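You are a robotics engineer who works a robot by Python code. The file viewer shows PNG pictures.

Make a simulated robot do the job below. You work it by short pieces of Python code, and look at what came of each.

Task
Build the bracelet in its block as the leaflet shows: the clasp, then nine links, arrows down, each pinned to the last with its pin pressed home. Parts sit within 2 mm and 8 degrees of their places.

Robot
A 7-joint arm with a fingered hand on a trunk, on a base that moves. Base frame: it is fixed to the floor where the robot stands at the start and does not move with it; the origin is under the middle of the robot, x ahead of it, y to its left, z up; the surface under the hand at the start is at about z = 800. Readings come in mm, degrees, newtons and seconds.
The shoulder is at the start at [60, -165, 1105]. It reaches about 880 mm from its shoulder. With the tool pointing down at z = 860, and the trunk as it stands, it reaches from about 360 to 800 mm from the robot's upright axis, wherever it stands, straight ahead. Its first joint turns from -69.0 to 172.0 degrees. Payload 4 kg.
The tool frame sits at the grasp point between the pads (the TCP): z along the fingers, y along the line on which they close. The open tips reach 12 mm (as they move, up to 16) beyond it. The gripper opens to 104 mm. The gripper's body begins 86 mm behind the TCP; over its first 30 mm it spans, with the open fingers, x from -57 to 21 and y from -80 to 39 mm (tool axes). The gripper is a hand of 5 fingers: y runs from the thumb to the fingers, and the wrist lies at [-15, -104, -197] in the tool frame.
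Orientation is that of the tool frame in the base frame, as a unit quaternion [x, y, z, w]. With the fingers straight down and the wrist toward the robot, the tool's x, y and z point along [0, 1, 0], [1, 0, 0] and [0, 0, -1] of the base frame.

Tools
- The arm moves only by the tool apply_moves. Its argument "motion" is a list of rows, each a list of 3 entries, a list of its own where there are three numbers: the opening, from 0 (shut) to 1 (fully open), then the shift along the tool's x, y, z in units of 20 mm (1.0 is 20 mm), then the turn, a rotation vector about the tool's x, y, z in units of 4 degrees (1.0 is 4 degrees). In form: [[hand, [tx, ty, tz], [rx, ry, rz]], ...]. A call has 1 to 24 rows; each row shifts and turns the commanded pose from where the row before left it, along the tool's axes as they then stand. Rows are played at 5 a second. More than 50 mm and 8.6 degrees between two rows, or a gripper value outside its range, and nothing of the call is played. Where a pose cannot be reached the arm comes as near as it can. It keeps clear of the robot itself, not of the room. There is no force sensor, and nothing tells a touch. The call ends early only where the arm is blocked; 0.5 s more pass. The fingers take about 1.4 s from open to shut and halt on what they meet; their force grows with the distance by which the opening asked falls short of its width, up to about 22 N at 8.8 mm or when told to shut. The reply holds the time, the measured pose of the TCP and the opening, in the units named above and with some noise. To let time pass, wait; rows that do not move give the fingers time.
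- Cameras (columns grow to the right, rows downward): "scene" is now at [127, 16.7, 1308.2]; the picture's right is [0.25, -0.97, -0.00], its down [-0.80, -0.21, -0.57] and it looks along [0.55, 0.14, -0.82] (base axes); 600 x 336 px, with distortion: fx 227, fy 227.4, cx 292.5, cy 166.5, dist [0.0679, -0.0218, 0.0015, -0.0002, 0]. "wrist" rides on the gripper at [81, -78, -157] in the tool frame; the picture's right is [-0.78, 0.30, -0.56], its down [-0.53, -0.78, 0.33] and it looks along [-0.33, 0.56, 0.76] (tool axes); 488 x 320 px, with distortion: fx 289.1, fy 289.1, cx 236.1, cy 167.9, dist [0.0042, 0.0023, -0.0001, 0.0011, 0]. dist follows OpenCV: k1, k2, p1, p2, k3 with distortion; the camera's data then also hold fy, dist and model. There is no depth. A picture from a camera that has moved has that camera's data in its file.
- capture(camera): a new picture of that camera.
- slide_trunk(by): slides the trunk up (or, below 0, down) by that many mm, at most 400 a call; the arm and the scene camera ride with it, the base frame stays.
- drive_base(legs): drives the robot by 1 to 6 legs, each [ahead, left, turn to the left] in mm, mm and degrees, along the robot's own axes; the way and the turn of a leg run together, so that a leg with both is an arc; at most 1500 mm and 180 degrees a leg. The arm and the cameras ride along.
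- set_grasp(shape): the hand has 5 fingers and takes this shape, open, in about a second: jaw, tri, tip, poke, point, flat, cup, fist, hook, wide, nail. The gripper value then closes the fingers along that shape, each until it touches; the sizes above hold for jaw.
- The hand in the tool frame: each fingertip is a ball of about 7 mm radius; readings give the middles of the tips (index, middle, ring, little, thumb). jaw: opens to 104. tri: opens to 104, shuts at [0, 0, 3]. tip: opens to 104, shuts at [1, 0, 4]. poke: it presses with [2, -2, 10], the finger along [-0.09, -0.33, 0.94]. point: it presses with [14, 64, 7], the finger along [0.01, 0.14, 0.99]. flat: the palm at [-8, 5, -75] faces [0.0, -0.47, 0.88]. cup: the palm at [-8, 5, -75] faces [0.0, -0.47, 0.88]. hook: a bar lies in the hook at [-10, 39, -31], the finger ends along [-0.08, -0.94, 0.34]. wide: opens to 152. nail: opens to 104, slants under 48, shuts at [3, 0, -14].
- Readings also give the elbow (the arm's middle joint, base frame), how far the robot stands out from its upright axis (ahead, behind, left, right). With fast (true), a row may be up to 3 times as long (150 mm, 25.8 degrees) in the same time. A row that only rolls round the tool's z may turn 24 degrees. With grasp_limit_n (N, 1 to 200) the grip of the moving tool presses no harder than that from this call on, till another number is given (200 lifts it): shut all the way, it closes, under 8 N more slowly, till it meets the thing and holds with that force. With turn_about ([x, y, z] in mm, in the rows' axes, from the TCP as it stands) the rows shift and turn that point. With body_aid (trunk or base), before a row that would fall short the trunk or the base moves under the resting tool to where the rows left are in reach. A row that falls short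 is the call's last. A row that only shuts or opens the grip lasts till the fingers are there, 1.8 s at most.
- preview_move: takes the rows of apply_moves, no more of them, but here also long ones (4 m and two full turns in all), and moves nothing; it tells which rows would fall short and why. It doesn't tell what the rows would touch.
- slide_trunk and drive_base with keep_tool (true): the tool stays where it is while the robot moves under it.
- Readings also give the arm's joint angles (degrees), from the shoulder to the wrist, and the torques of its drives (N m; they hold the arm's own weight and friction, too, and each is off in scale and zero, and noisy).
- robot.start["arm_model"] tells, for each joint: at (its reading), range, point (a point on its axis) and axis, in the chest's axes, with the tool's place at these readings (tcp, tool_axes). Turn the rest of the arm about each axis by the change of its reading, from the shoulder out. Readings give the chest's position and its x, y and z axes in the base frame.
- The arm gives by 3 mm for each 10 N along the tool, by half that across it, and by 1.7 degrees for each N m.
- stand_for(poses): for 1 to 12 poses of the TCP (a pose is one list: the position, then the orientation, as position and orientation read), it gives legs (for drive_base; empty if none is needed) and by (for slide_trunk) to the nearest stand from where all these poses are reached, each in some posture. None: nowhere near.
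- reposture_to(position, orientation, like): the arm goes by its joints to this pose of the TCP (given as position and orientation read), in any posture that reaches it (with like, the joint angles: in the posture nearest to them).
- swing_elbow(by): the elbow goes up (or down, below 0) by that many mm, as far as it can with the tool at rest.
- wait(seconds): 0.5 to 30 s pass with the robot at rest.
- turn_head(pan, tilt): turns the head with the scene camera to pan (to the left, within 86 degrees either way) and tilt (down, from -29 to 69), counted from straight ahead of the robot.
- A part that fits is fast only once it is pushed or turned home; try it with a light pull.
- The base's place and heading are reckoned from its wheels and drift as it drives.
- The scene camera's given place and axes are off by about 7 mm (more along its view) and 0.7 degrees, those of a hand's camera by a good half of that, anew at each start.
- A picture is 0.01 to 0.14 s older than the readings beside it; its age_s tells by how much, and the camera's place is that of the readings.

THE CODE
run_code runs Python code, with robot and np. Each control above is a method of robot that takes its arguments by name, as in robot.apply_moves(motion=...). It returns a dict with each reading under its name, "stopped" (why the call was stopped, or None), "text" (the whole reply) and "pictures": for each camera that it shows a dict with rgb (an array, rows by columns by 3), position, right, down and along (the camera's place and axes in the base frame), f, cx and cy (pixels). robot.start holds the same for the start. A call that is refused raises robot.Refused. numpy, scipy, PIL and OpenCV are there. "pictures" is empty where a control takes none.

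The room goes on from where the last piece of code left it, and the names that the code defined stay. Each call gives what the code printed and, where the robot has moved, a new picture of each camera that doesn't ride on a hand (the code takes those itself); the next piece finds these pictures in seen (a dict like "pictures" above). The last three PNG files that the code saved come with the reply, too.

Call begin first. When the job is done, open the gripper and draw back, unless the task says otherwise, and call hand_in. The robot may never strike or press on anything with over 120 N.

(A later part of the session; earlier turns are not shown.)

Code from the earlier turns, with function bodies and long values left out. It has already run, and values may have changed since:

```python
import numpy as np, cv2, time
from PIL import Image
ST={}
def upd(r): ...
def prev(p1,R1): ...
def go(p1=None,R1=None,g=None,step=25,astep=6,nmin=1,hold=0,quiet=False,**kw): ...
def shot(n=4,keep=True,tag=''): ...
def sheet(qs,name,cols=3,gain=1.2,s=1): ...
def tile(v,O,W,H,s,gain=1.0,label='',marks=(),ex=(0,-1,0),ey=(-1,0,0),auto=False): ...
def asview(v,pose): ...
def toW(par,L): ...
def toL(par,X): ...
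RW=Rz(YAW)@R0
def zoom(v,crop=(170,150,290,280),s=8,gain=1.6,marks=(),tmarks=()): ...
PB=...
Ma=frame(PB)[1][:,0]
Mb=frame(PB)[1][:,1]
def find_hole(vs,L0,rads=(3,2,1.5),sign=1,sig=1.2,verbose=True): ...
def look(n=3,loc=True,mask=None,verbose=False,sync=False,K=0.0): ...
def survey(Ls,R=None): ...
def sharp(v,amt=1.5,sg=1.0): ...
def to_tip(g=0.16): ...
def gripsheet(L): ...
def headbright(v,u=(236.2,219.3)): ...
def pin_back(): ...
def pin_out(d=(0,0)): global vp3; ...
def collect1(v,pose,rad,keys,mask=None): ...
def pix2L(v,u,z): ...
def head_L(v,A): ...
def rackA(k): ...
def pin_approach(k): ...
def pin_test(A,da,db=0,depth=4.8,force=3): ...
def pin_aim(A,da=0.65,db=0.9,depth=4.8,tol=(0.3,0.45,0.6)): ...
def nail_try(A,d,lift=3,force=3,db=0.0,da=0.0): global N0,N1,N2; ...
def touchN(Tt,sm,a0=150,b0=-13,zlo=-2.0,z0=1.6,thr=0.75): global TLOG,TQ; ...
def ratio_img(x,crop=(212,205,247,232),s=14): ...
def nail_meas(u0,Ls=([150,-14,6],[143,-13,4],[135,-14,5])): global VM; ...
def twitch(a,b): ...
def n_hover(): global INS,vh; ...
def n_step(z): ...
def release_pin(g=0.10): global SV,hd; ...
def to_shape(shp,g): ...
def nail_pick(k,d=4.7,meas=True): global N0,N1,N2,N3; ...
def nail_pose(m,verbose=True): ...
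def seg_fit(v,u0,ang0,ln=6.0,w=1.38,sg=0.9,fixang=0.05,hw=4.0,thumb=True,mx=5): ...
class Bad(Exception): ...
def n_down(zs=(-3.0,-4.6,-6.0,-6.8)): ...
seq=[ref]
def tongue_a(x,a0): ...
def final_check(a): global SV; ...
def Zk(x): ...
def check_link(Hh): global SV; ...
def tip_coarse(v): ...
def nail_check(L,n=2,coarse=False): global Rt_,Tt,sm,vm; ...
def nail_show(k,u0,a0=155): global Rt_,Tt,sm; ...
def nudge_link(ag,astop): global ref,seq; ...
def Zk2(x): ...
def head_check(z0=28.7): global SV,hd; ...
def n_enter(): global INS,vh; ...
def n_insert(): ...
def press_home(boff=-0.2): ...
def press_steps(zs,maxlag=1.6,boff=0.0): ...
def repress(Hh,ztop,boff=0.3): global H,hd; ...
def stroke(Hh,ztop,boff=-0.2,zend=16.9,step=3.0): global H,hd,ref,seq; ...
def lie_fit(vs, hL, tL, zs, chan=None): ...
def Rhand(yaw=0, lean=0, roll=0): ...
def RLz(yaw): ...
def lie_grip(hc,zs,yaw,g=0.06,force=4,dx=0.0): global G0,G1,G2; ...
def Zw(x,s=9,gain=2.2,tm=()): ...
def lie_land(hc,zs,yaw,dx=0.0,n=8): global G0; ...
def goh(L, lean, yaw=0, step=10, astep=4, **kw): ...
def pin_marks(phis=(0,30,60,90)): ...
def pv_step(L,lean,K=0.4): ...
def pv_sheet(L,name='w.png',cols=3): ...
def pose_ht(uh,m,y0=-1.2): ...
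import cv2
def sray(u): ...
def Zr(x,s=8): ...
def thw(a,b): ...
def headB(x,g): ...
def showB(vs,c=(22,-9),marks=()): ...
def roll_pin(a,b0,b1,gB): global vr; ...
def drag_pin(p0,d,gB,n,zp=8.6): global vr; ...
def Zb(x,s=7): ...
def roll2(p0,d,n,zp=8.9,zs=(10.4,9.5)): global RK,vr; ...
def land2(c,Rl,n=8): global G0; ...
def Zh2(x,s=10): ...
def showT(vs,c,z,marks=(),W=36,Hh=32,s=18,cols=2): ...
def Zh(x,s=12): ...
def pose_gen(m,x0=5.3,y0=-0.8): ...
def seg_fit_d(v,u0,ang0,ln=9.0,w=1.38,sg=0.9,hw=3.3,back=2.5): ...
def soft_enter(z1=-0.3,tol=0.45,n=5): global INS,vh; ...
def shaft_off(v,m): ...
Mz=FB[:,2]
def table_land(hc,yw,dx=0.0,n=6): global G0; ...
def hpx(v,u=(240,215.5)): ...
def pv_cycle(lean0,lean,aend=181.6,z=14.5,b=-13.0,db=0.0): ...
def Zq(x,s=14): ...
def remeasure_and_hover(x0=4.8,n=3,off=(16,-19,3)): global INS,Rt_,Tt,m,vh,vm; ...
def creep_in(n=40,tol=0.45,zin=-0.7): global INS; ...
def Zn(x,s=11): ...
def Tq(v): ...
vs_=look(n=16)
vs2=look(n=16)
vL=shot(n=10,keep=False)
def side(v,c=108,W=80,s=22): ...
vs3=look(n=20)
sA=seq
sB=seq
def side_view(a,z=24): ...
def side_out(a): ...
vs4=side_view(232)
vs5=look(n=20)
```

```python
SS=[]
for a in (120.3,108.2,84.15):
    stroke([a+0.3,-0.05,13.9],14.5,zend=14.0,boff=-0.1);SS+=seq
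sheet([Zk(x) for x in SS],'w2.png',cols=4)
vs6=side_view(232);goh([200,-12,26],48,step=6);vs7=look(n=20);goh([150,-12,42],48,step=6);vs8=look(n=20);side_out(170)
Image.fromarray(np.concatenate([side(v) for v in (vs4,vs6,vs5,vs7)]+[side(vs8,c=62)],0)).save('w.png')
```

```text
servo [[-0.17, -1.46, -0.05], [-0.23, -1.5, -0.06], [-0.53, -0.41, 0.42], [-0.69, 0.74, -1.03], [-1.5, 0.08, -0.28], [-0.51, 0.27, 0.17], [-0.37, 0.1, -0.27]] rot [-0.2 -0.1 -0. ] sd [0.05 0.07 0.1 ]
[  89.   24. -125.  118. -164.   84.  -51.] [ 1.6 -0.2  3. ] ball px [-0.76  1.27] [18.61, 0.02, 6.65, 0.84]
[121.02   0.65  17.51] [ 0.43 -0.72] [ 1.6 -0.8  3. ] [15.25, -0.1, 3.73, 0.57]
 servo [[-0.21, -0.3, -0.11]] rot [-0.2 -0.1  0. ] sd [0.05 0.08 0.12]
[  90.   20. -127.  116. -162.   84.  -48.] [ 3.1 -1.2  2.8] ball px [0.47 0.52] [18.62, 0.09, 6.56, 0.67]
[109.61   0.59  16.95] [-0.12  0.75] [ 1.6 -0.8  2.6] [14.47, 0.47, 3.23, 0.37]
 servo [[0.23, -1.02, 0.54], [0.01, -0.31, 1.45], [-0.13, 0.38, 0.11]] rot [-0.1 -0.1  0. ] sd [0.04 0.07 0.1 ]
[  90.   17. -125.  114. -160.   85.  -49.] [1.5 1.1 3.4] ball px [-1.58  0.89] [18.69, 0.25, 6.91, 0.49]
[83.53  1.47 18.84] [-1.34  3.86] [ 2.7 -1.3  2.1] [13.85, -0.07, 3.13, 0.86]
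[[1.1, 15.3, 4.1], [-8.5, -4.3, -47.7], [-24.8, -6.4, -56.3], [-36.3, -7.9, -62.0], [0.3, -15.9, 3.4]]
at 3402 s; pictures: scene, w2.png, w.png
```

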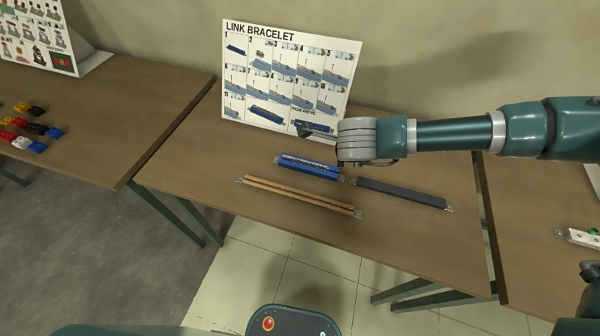

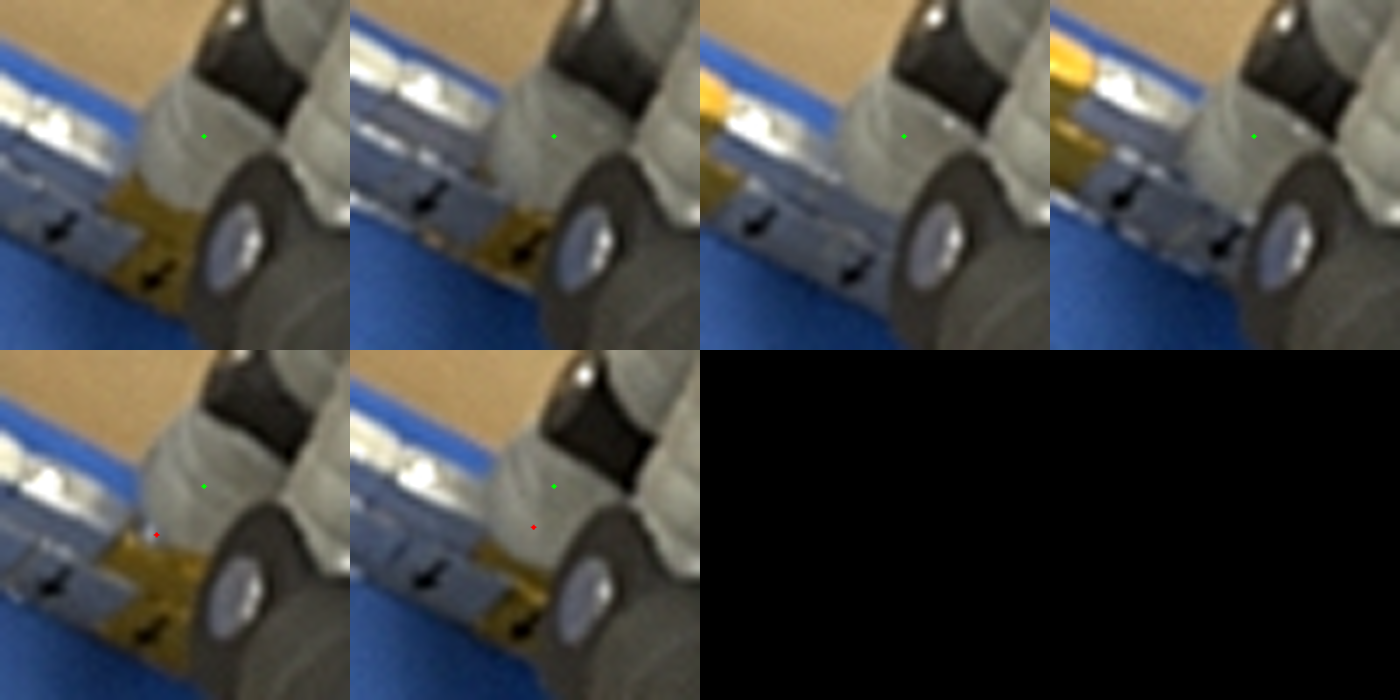

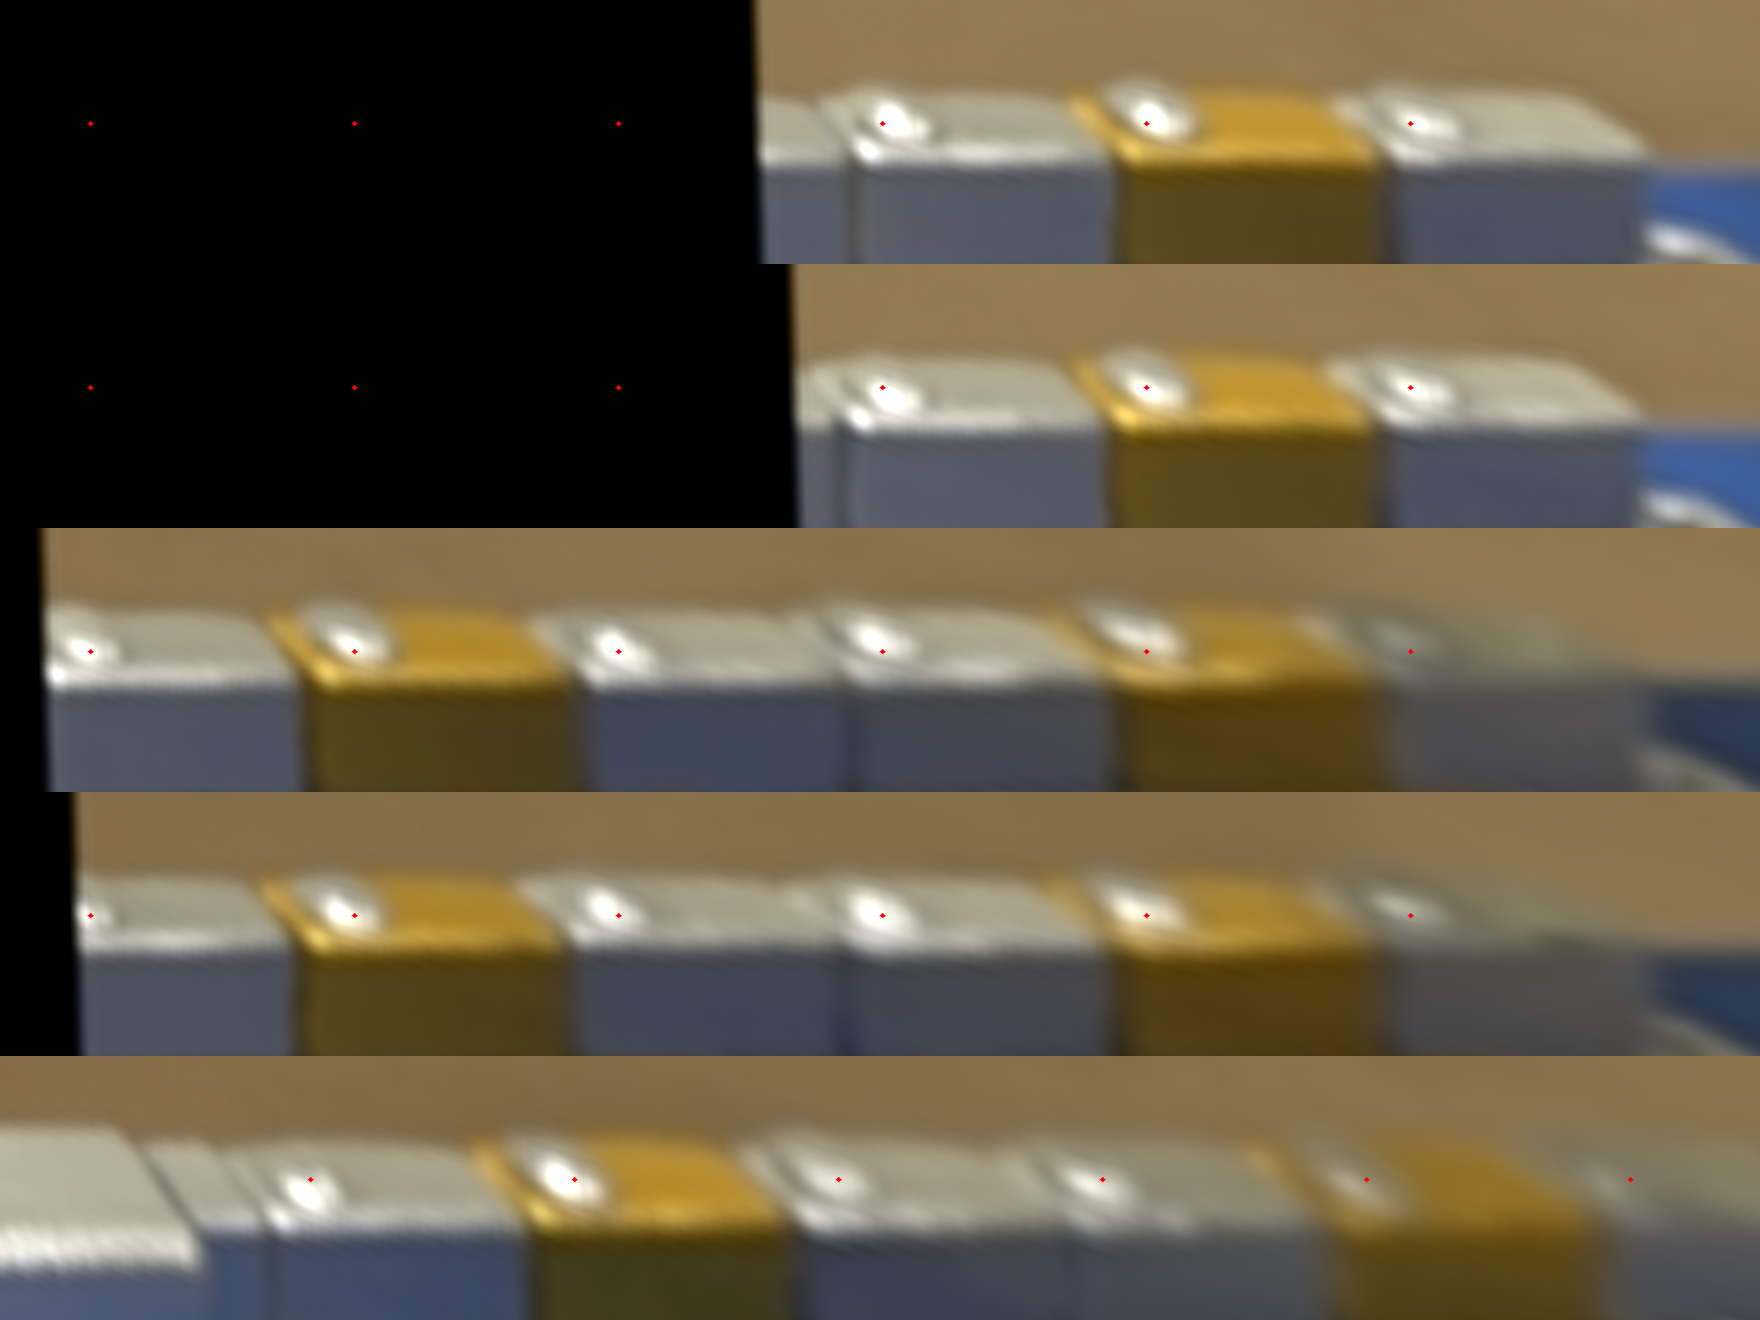

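```python
SS=[]
for a in (59.9,47.9):
    stroke([a+0.2,-0.05,13.9],14.5,zend=15.3,boff=-0.3);SS+=seq
vs9=side_view(200,z=26);goh([150,-12,42],48,step=6);vs10=look(n=20);side_out(170)
Image.fromarray(np.concatenate([side(vs8,c=62),side(vs10,c=62),side(vs9)],0)).save('w2.png')
FV=[]
for a in (18,66,118):
    FV.append(survey([(a+80,70,45),(a+62,-30,42),(a+110,20,42),(a+55,45,42)]))
rows_=[]
for j in (0,1,3):
    rows_.append(np.concatenate([tile(asview(FV[i][j],FV[i][j]['pose']),toW(PB,[c,0,13.9]),54,24,11,ex=Ma,ey=-Mb,auto=True,marks=[toW(PB,[36.1+12*k,0,13.9]) for k in range(9)]) for i,c in enumerate((23,77,131))],1))
Image.fromarray(np.concatenate(rows_,0)).save('w.png')
print(find_hole(FV[2],[144.1,0,7.6]))
```

```text
servo [[-0.19, -0.58, 0.67], [-0.48, 0.14, 0.24], [-0.34, -0.33, 0.44]] rot [-0.1 -0.   0.1] sd [0.04 0.07 0.1 ]
[  85.   15. -120.  110. -161.   86.  -53.] [2.3 0.2 2.9] ball px [-1.69  1.23] [19.16, -0.11, 6.9, 0.78]
[60.83 -1.1  17.33] [ 0.69 -2.28] [2.  0.5 2.5] [15.43, -0.41, 5.06, 0.57]
 servo [[0.4, 0.52, 0.83], [-0.39, -0.13, 0.03]] rot [-0.1 -0.   0.1] sd [0.05 0.08 0.11]
[  85.   13. -120.  108. -160.   86.  -53.] [1.6 0.1 3. ] ball px [0.22 1.2 ] [19.27, -0.15, 7.07, 0.89]
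[48.39 -0.66 16.82] [ 1.51 -4.14] [2.1 0.8 3.1] [16.27, -0.36, 5.17, 0.71]
[[-0.2, 14.6, 4.0], [-9.4, -3.2, -46.7], [-25.3, -7.5, -54.6], [-35.6, -8.9, -62.5], [-0.1, -15.8, 3.5]]
hole [143.87  -0.16   7.51] [0.14, 0.07, 0.12, 0.21]
[143.87457428  -0.15579522   7.51151384]
at 3475 s; pictures: scene, w2.png, w.png
```

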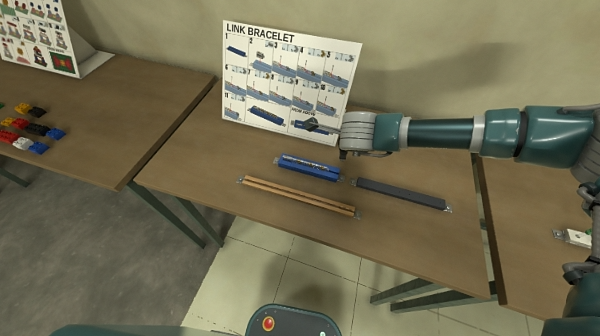

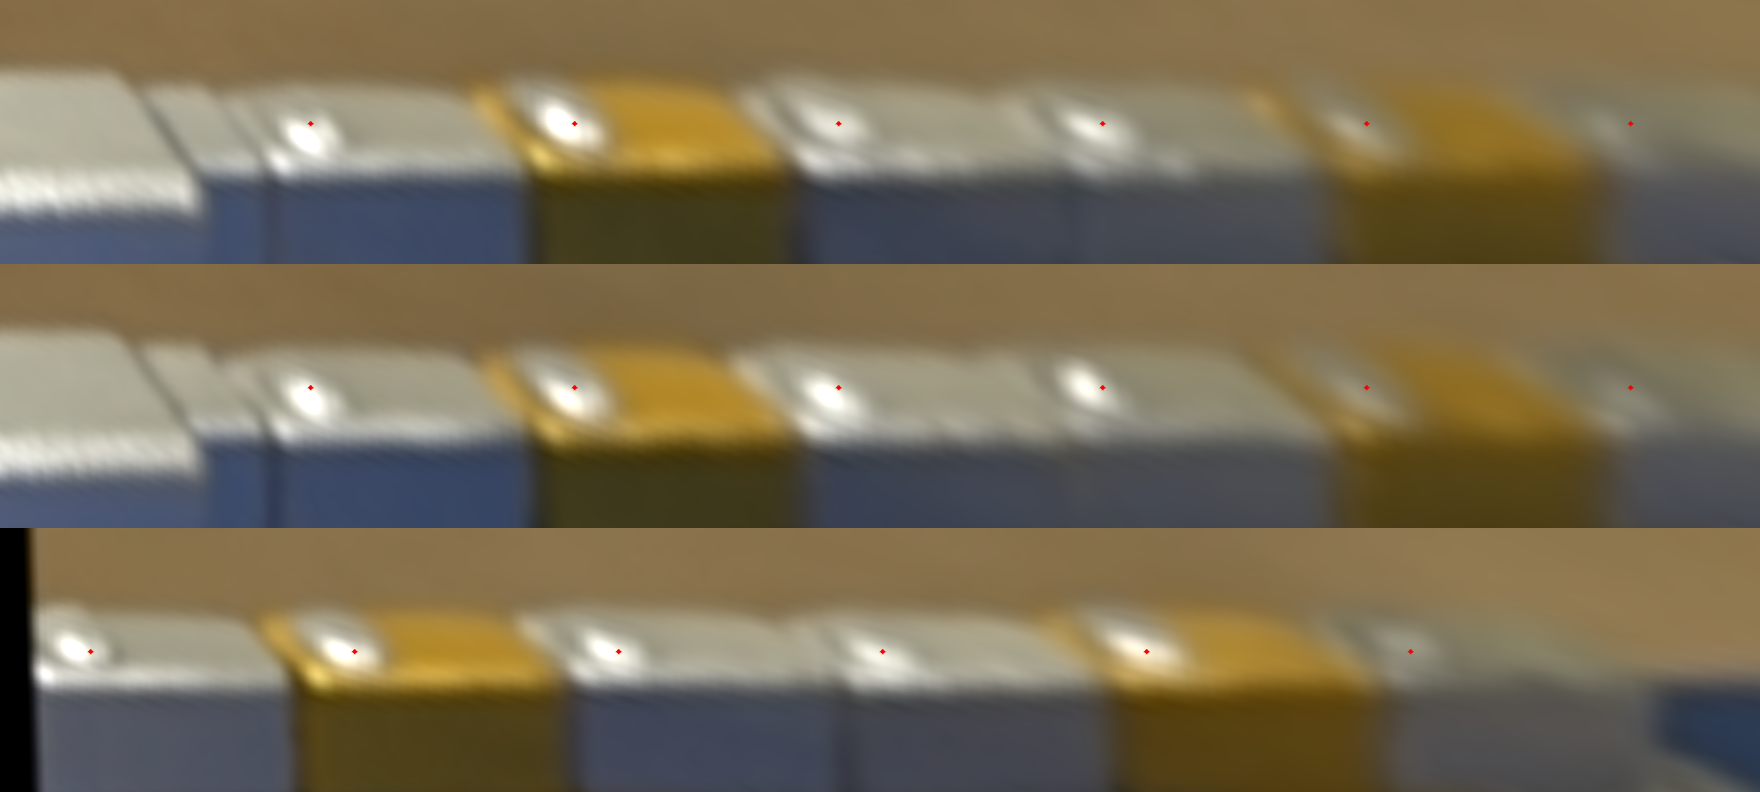

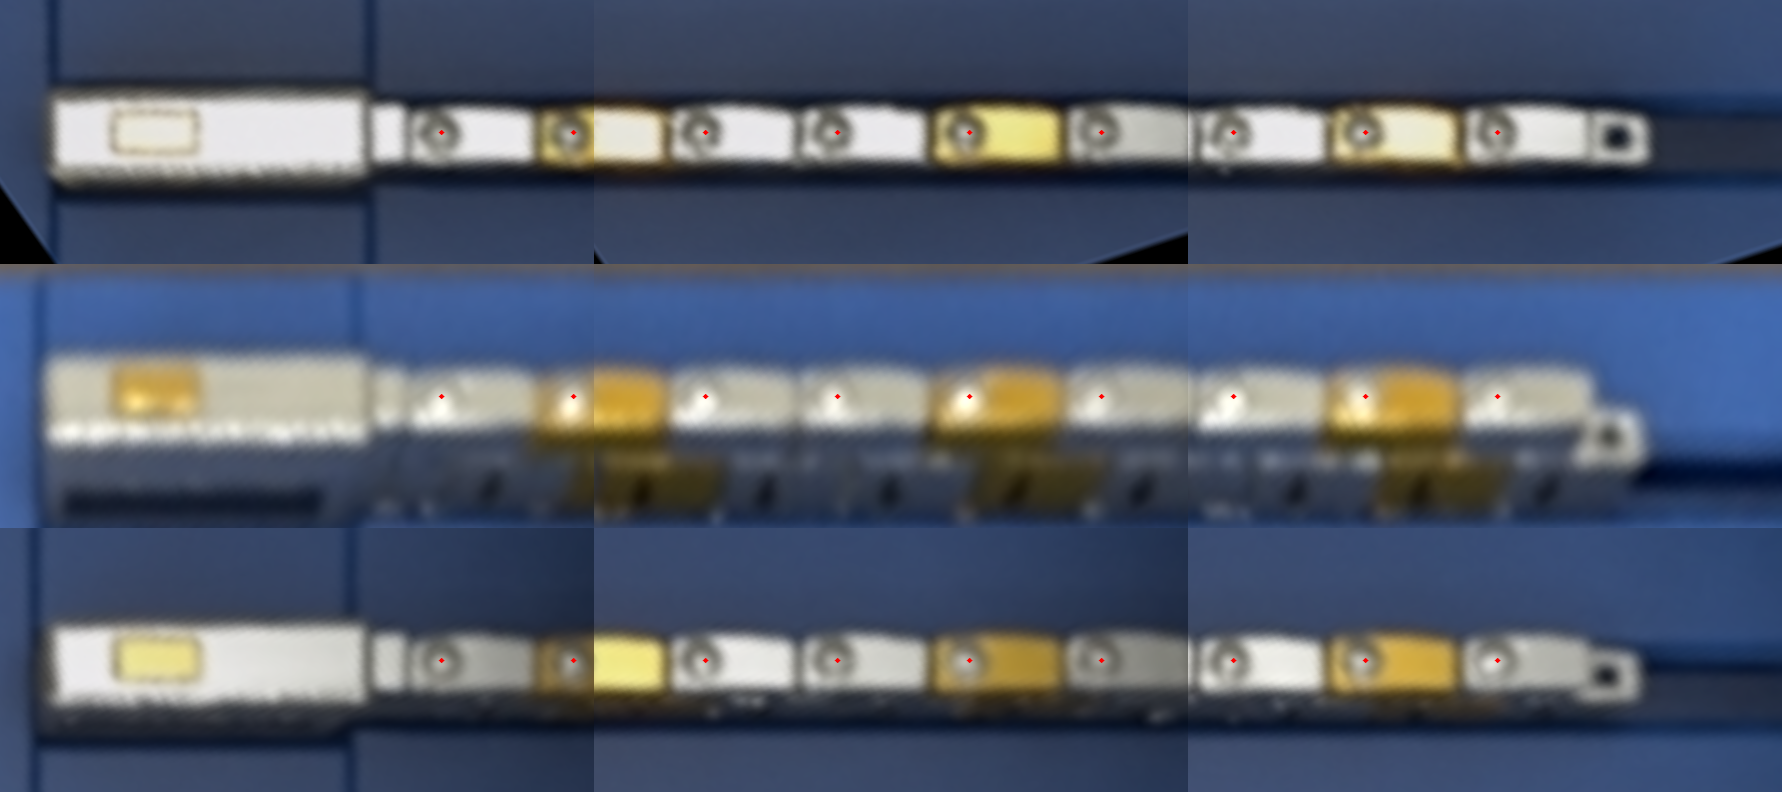

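```python
go(toW(PB,[200,-10,130]),RW,quiet=True,step=15)
go(g=1.0,hold=3,grasp_limit_n=200,quiet=True)
P=toW(PB,[290,-30,190]);print(prev(P,RW).split('\n')[0][:120]);r=go(P,RW,step=15)
upd(robot.wait(seconds=2))
ims=[robot.capture(camera='scene')['pictures']['scene']['rgb'].astype(np.float32) for i in range(6)]
Image.fromarray(cv2.resize(np.ascontiguousarray(np.mean(ims,0)[10:260,130:500].astype(np.uint8)),None,fx=4,fy=4,interpolation=cv2.INTER_CUBIC)).save('w.png')
```

```text
every row is in reach
t 3485.0 pos [ 374.7  -51.1 1011.9] err [0.  1.1 0.6] rot err [-0.24  0.1  -0.09] w 92.1
at 3488 s; pictures: scene, w.png
```

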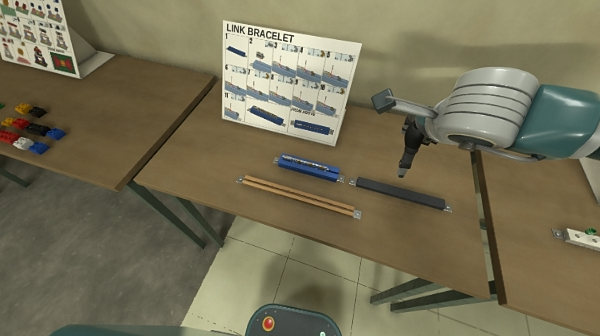

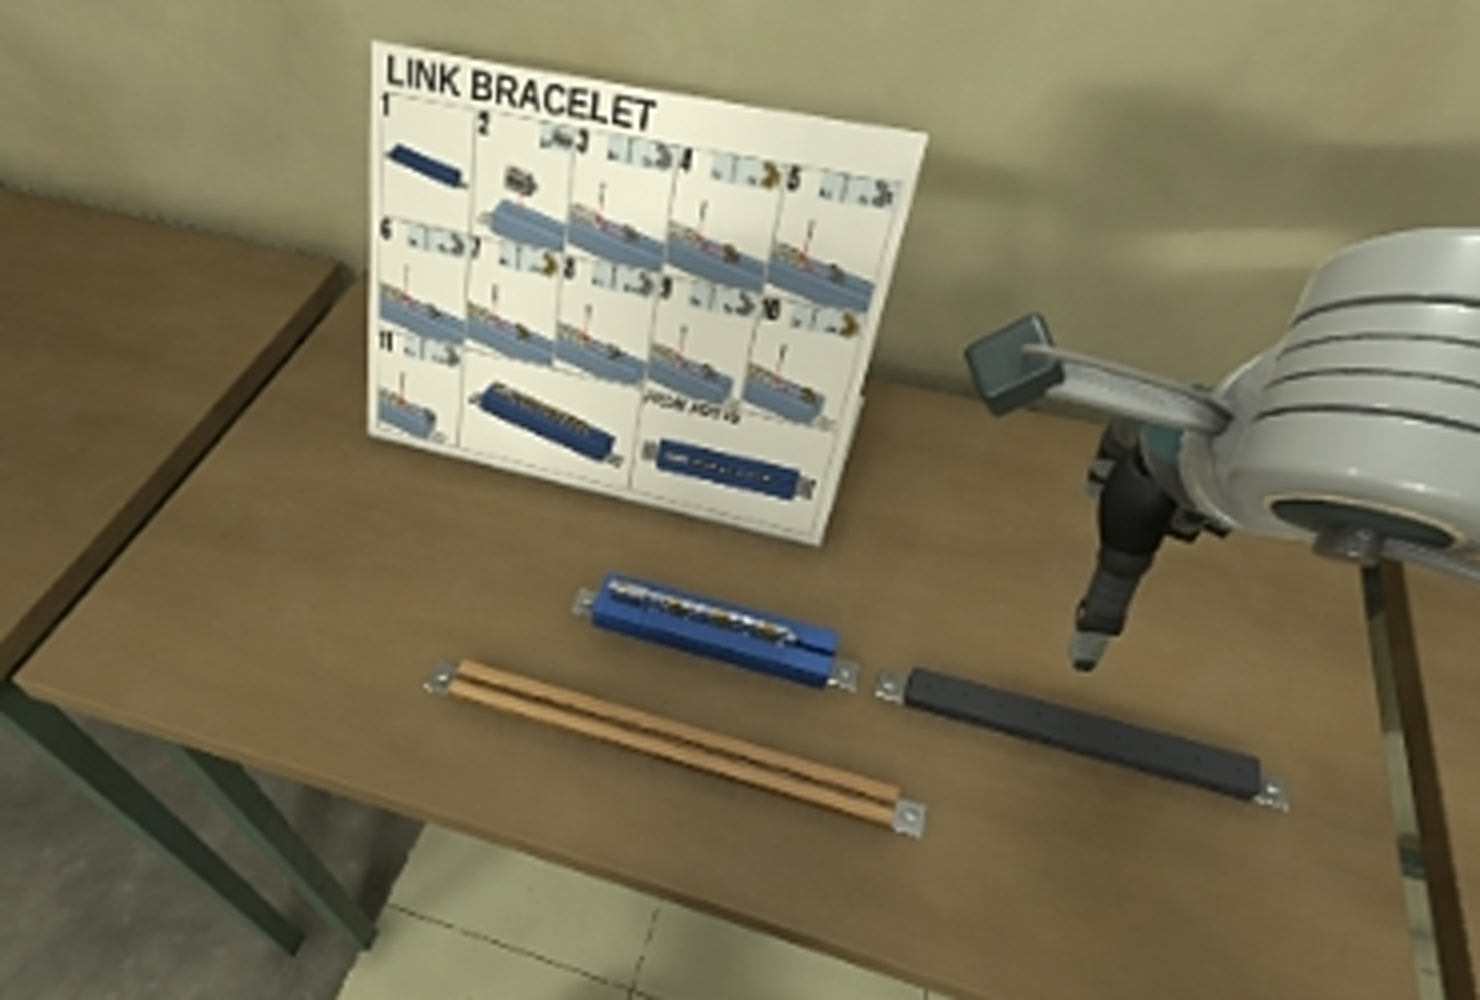

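Request:
hand_in()

```text
Handed in.
```

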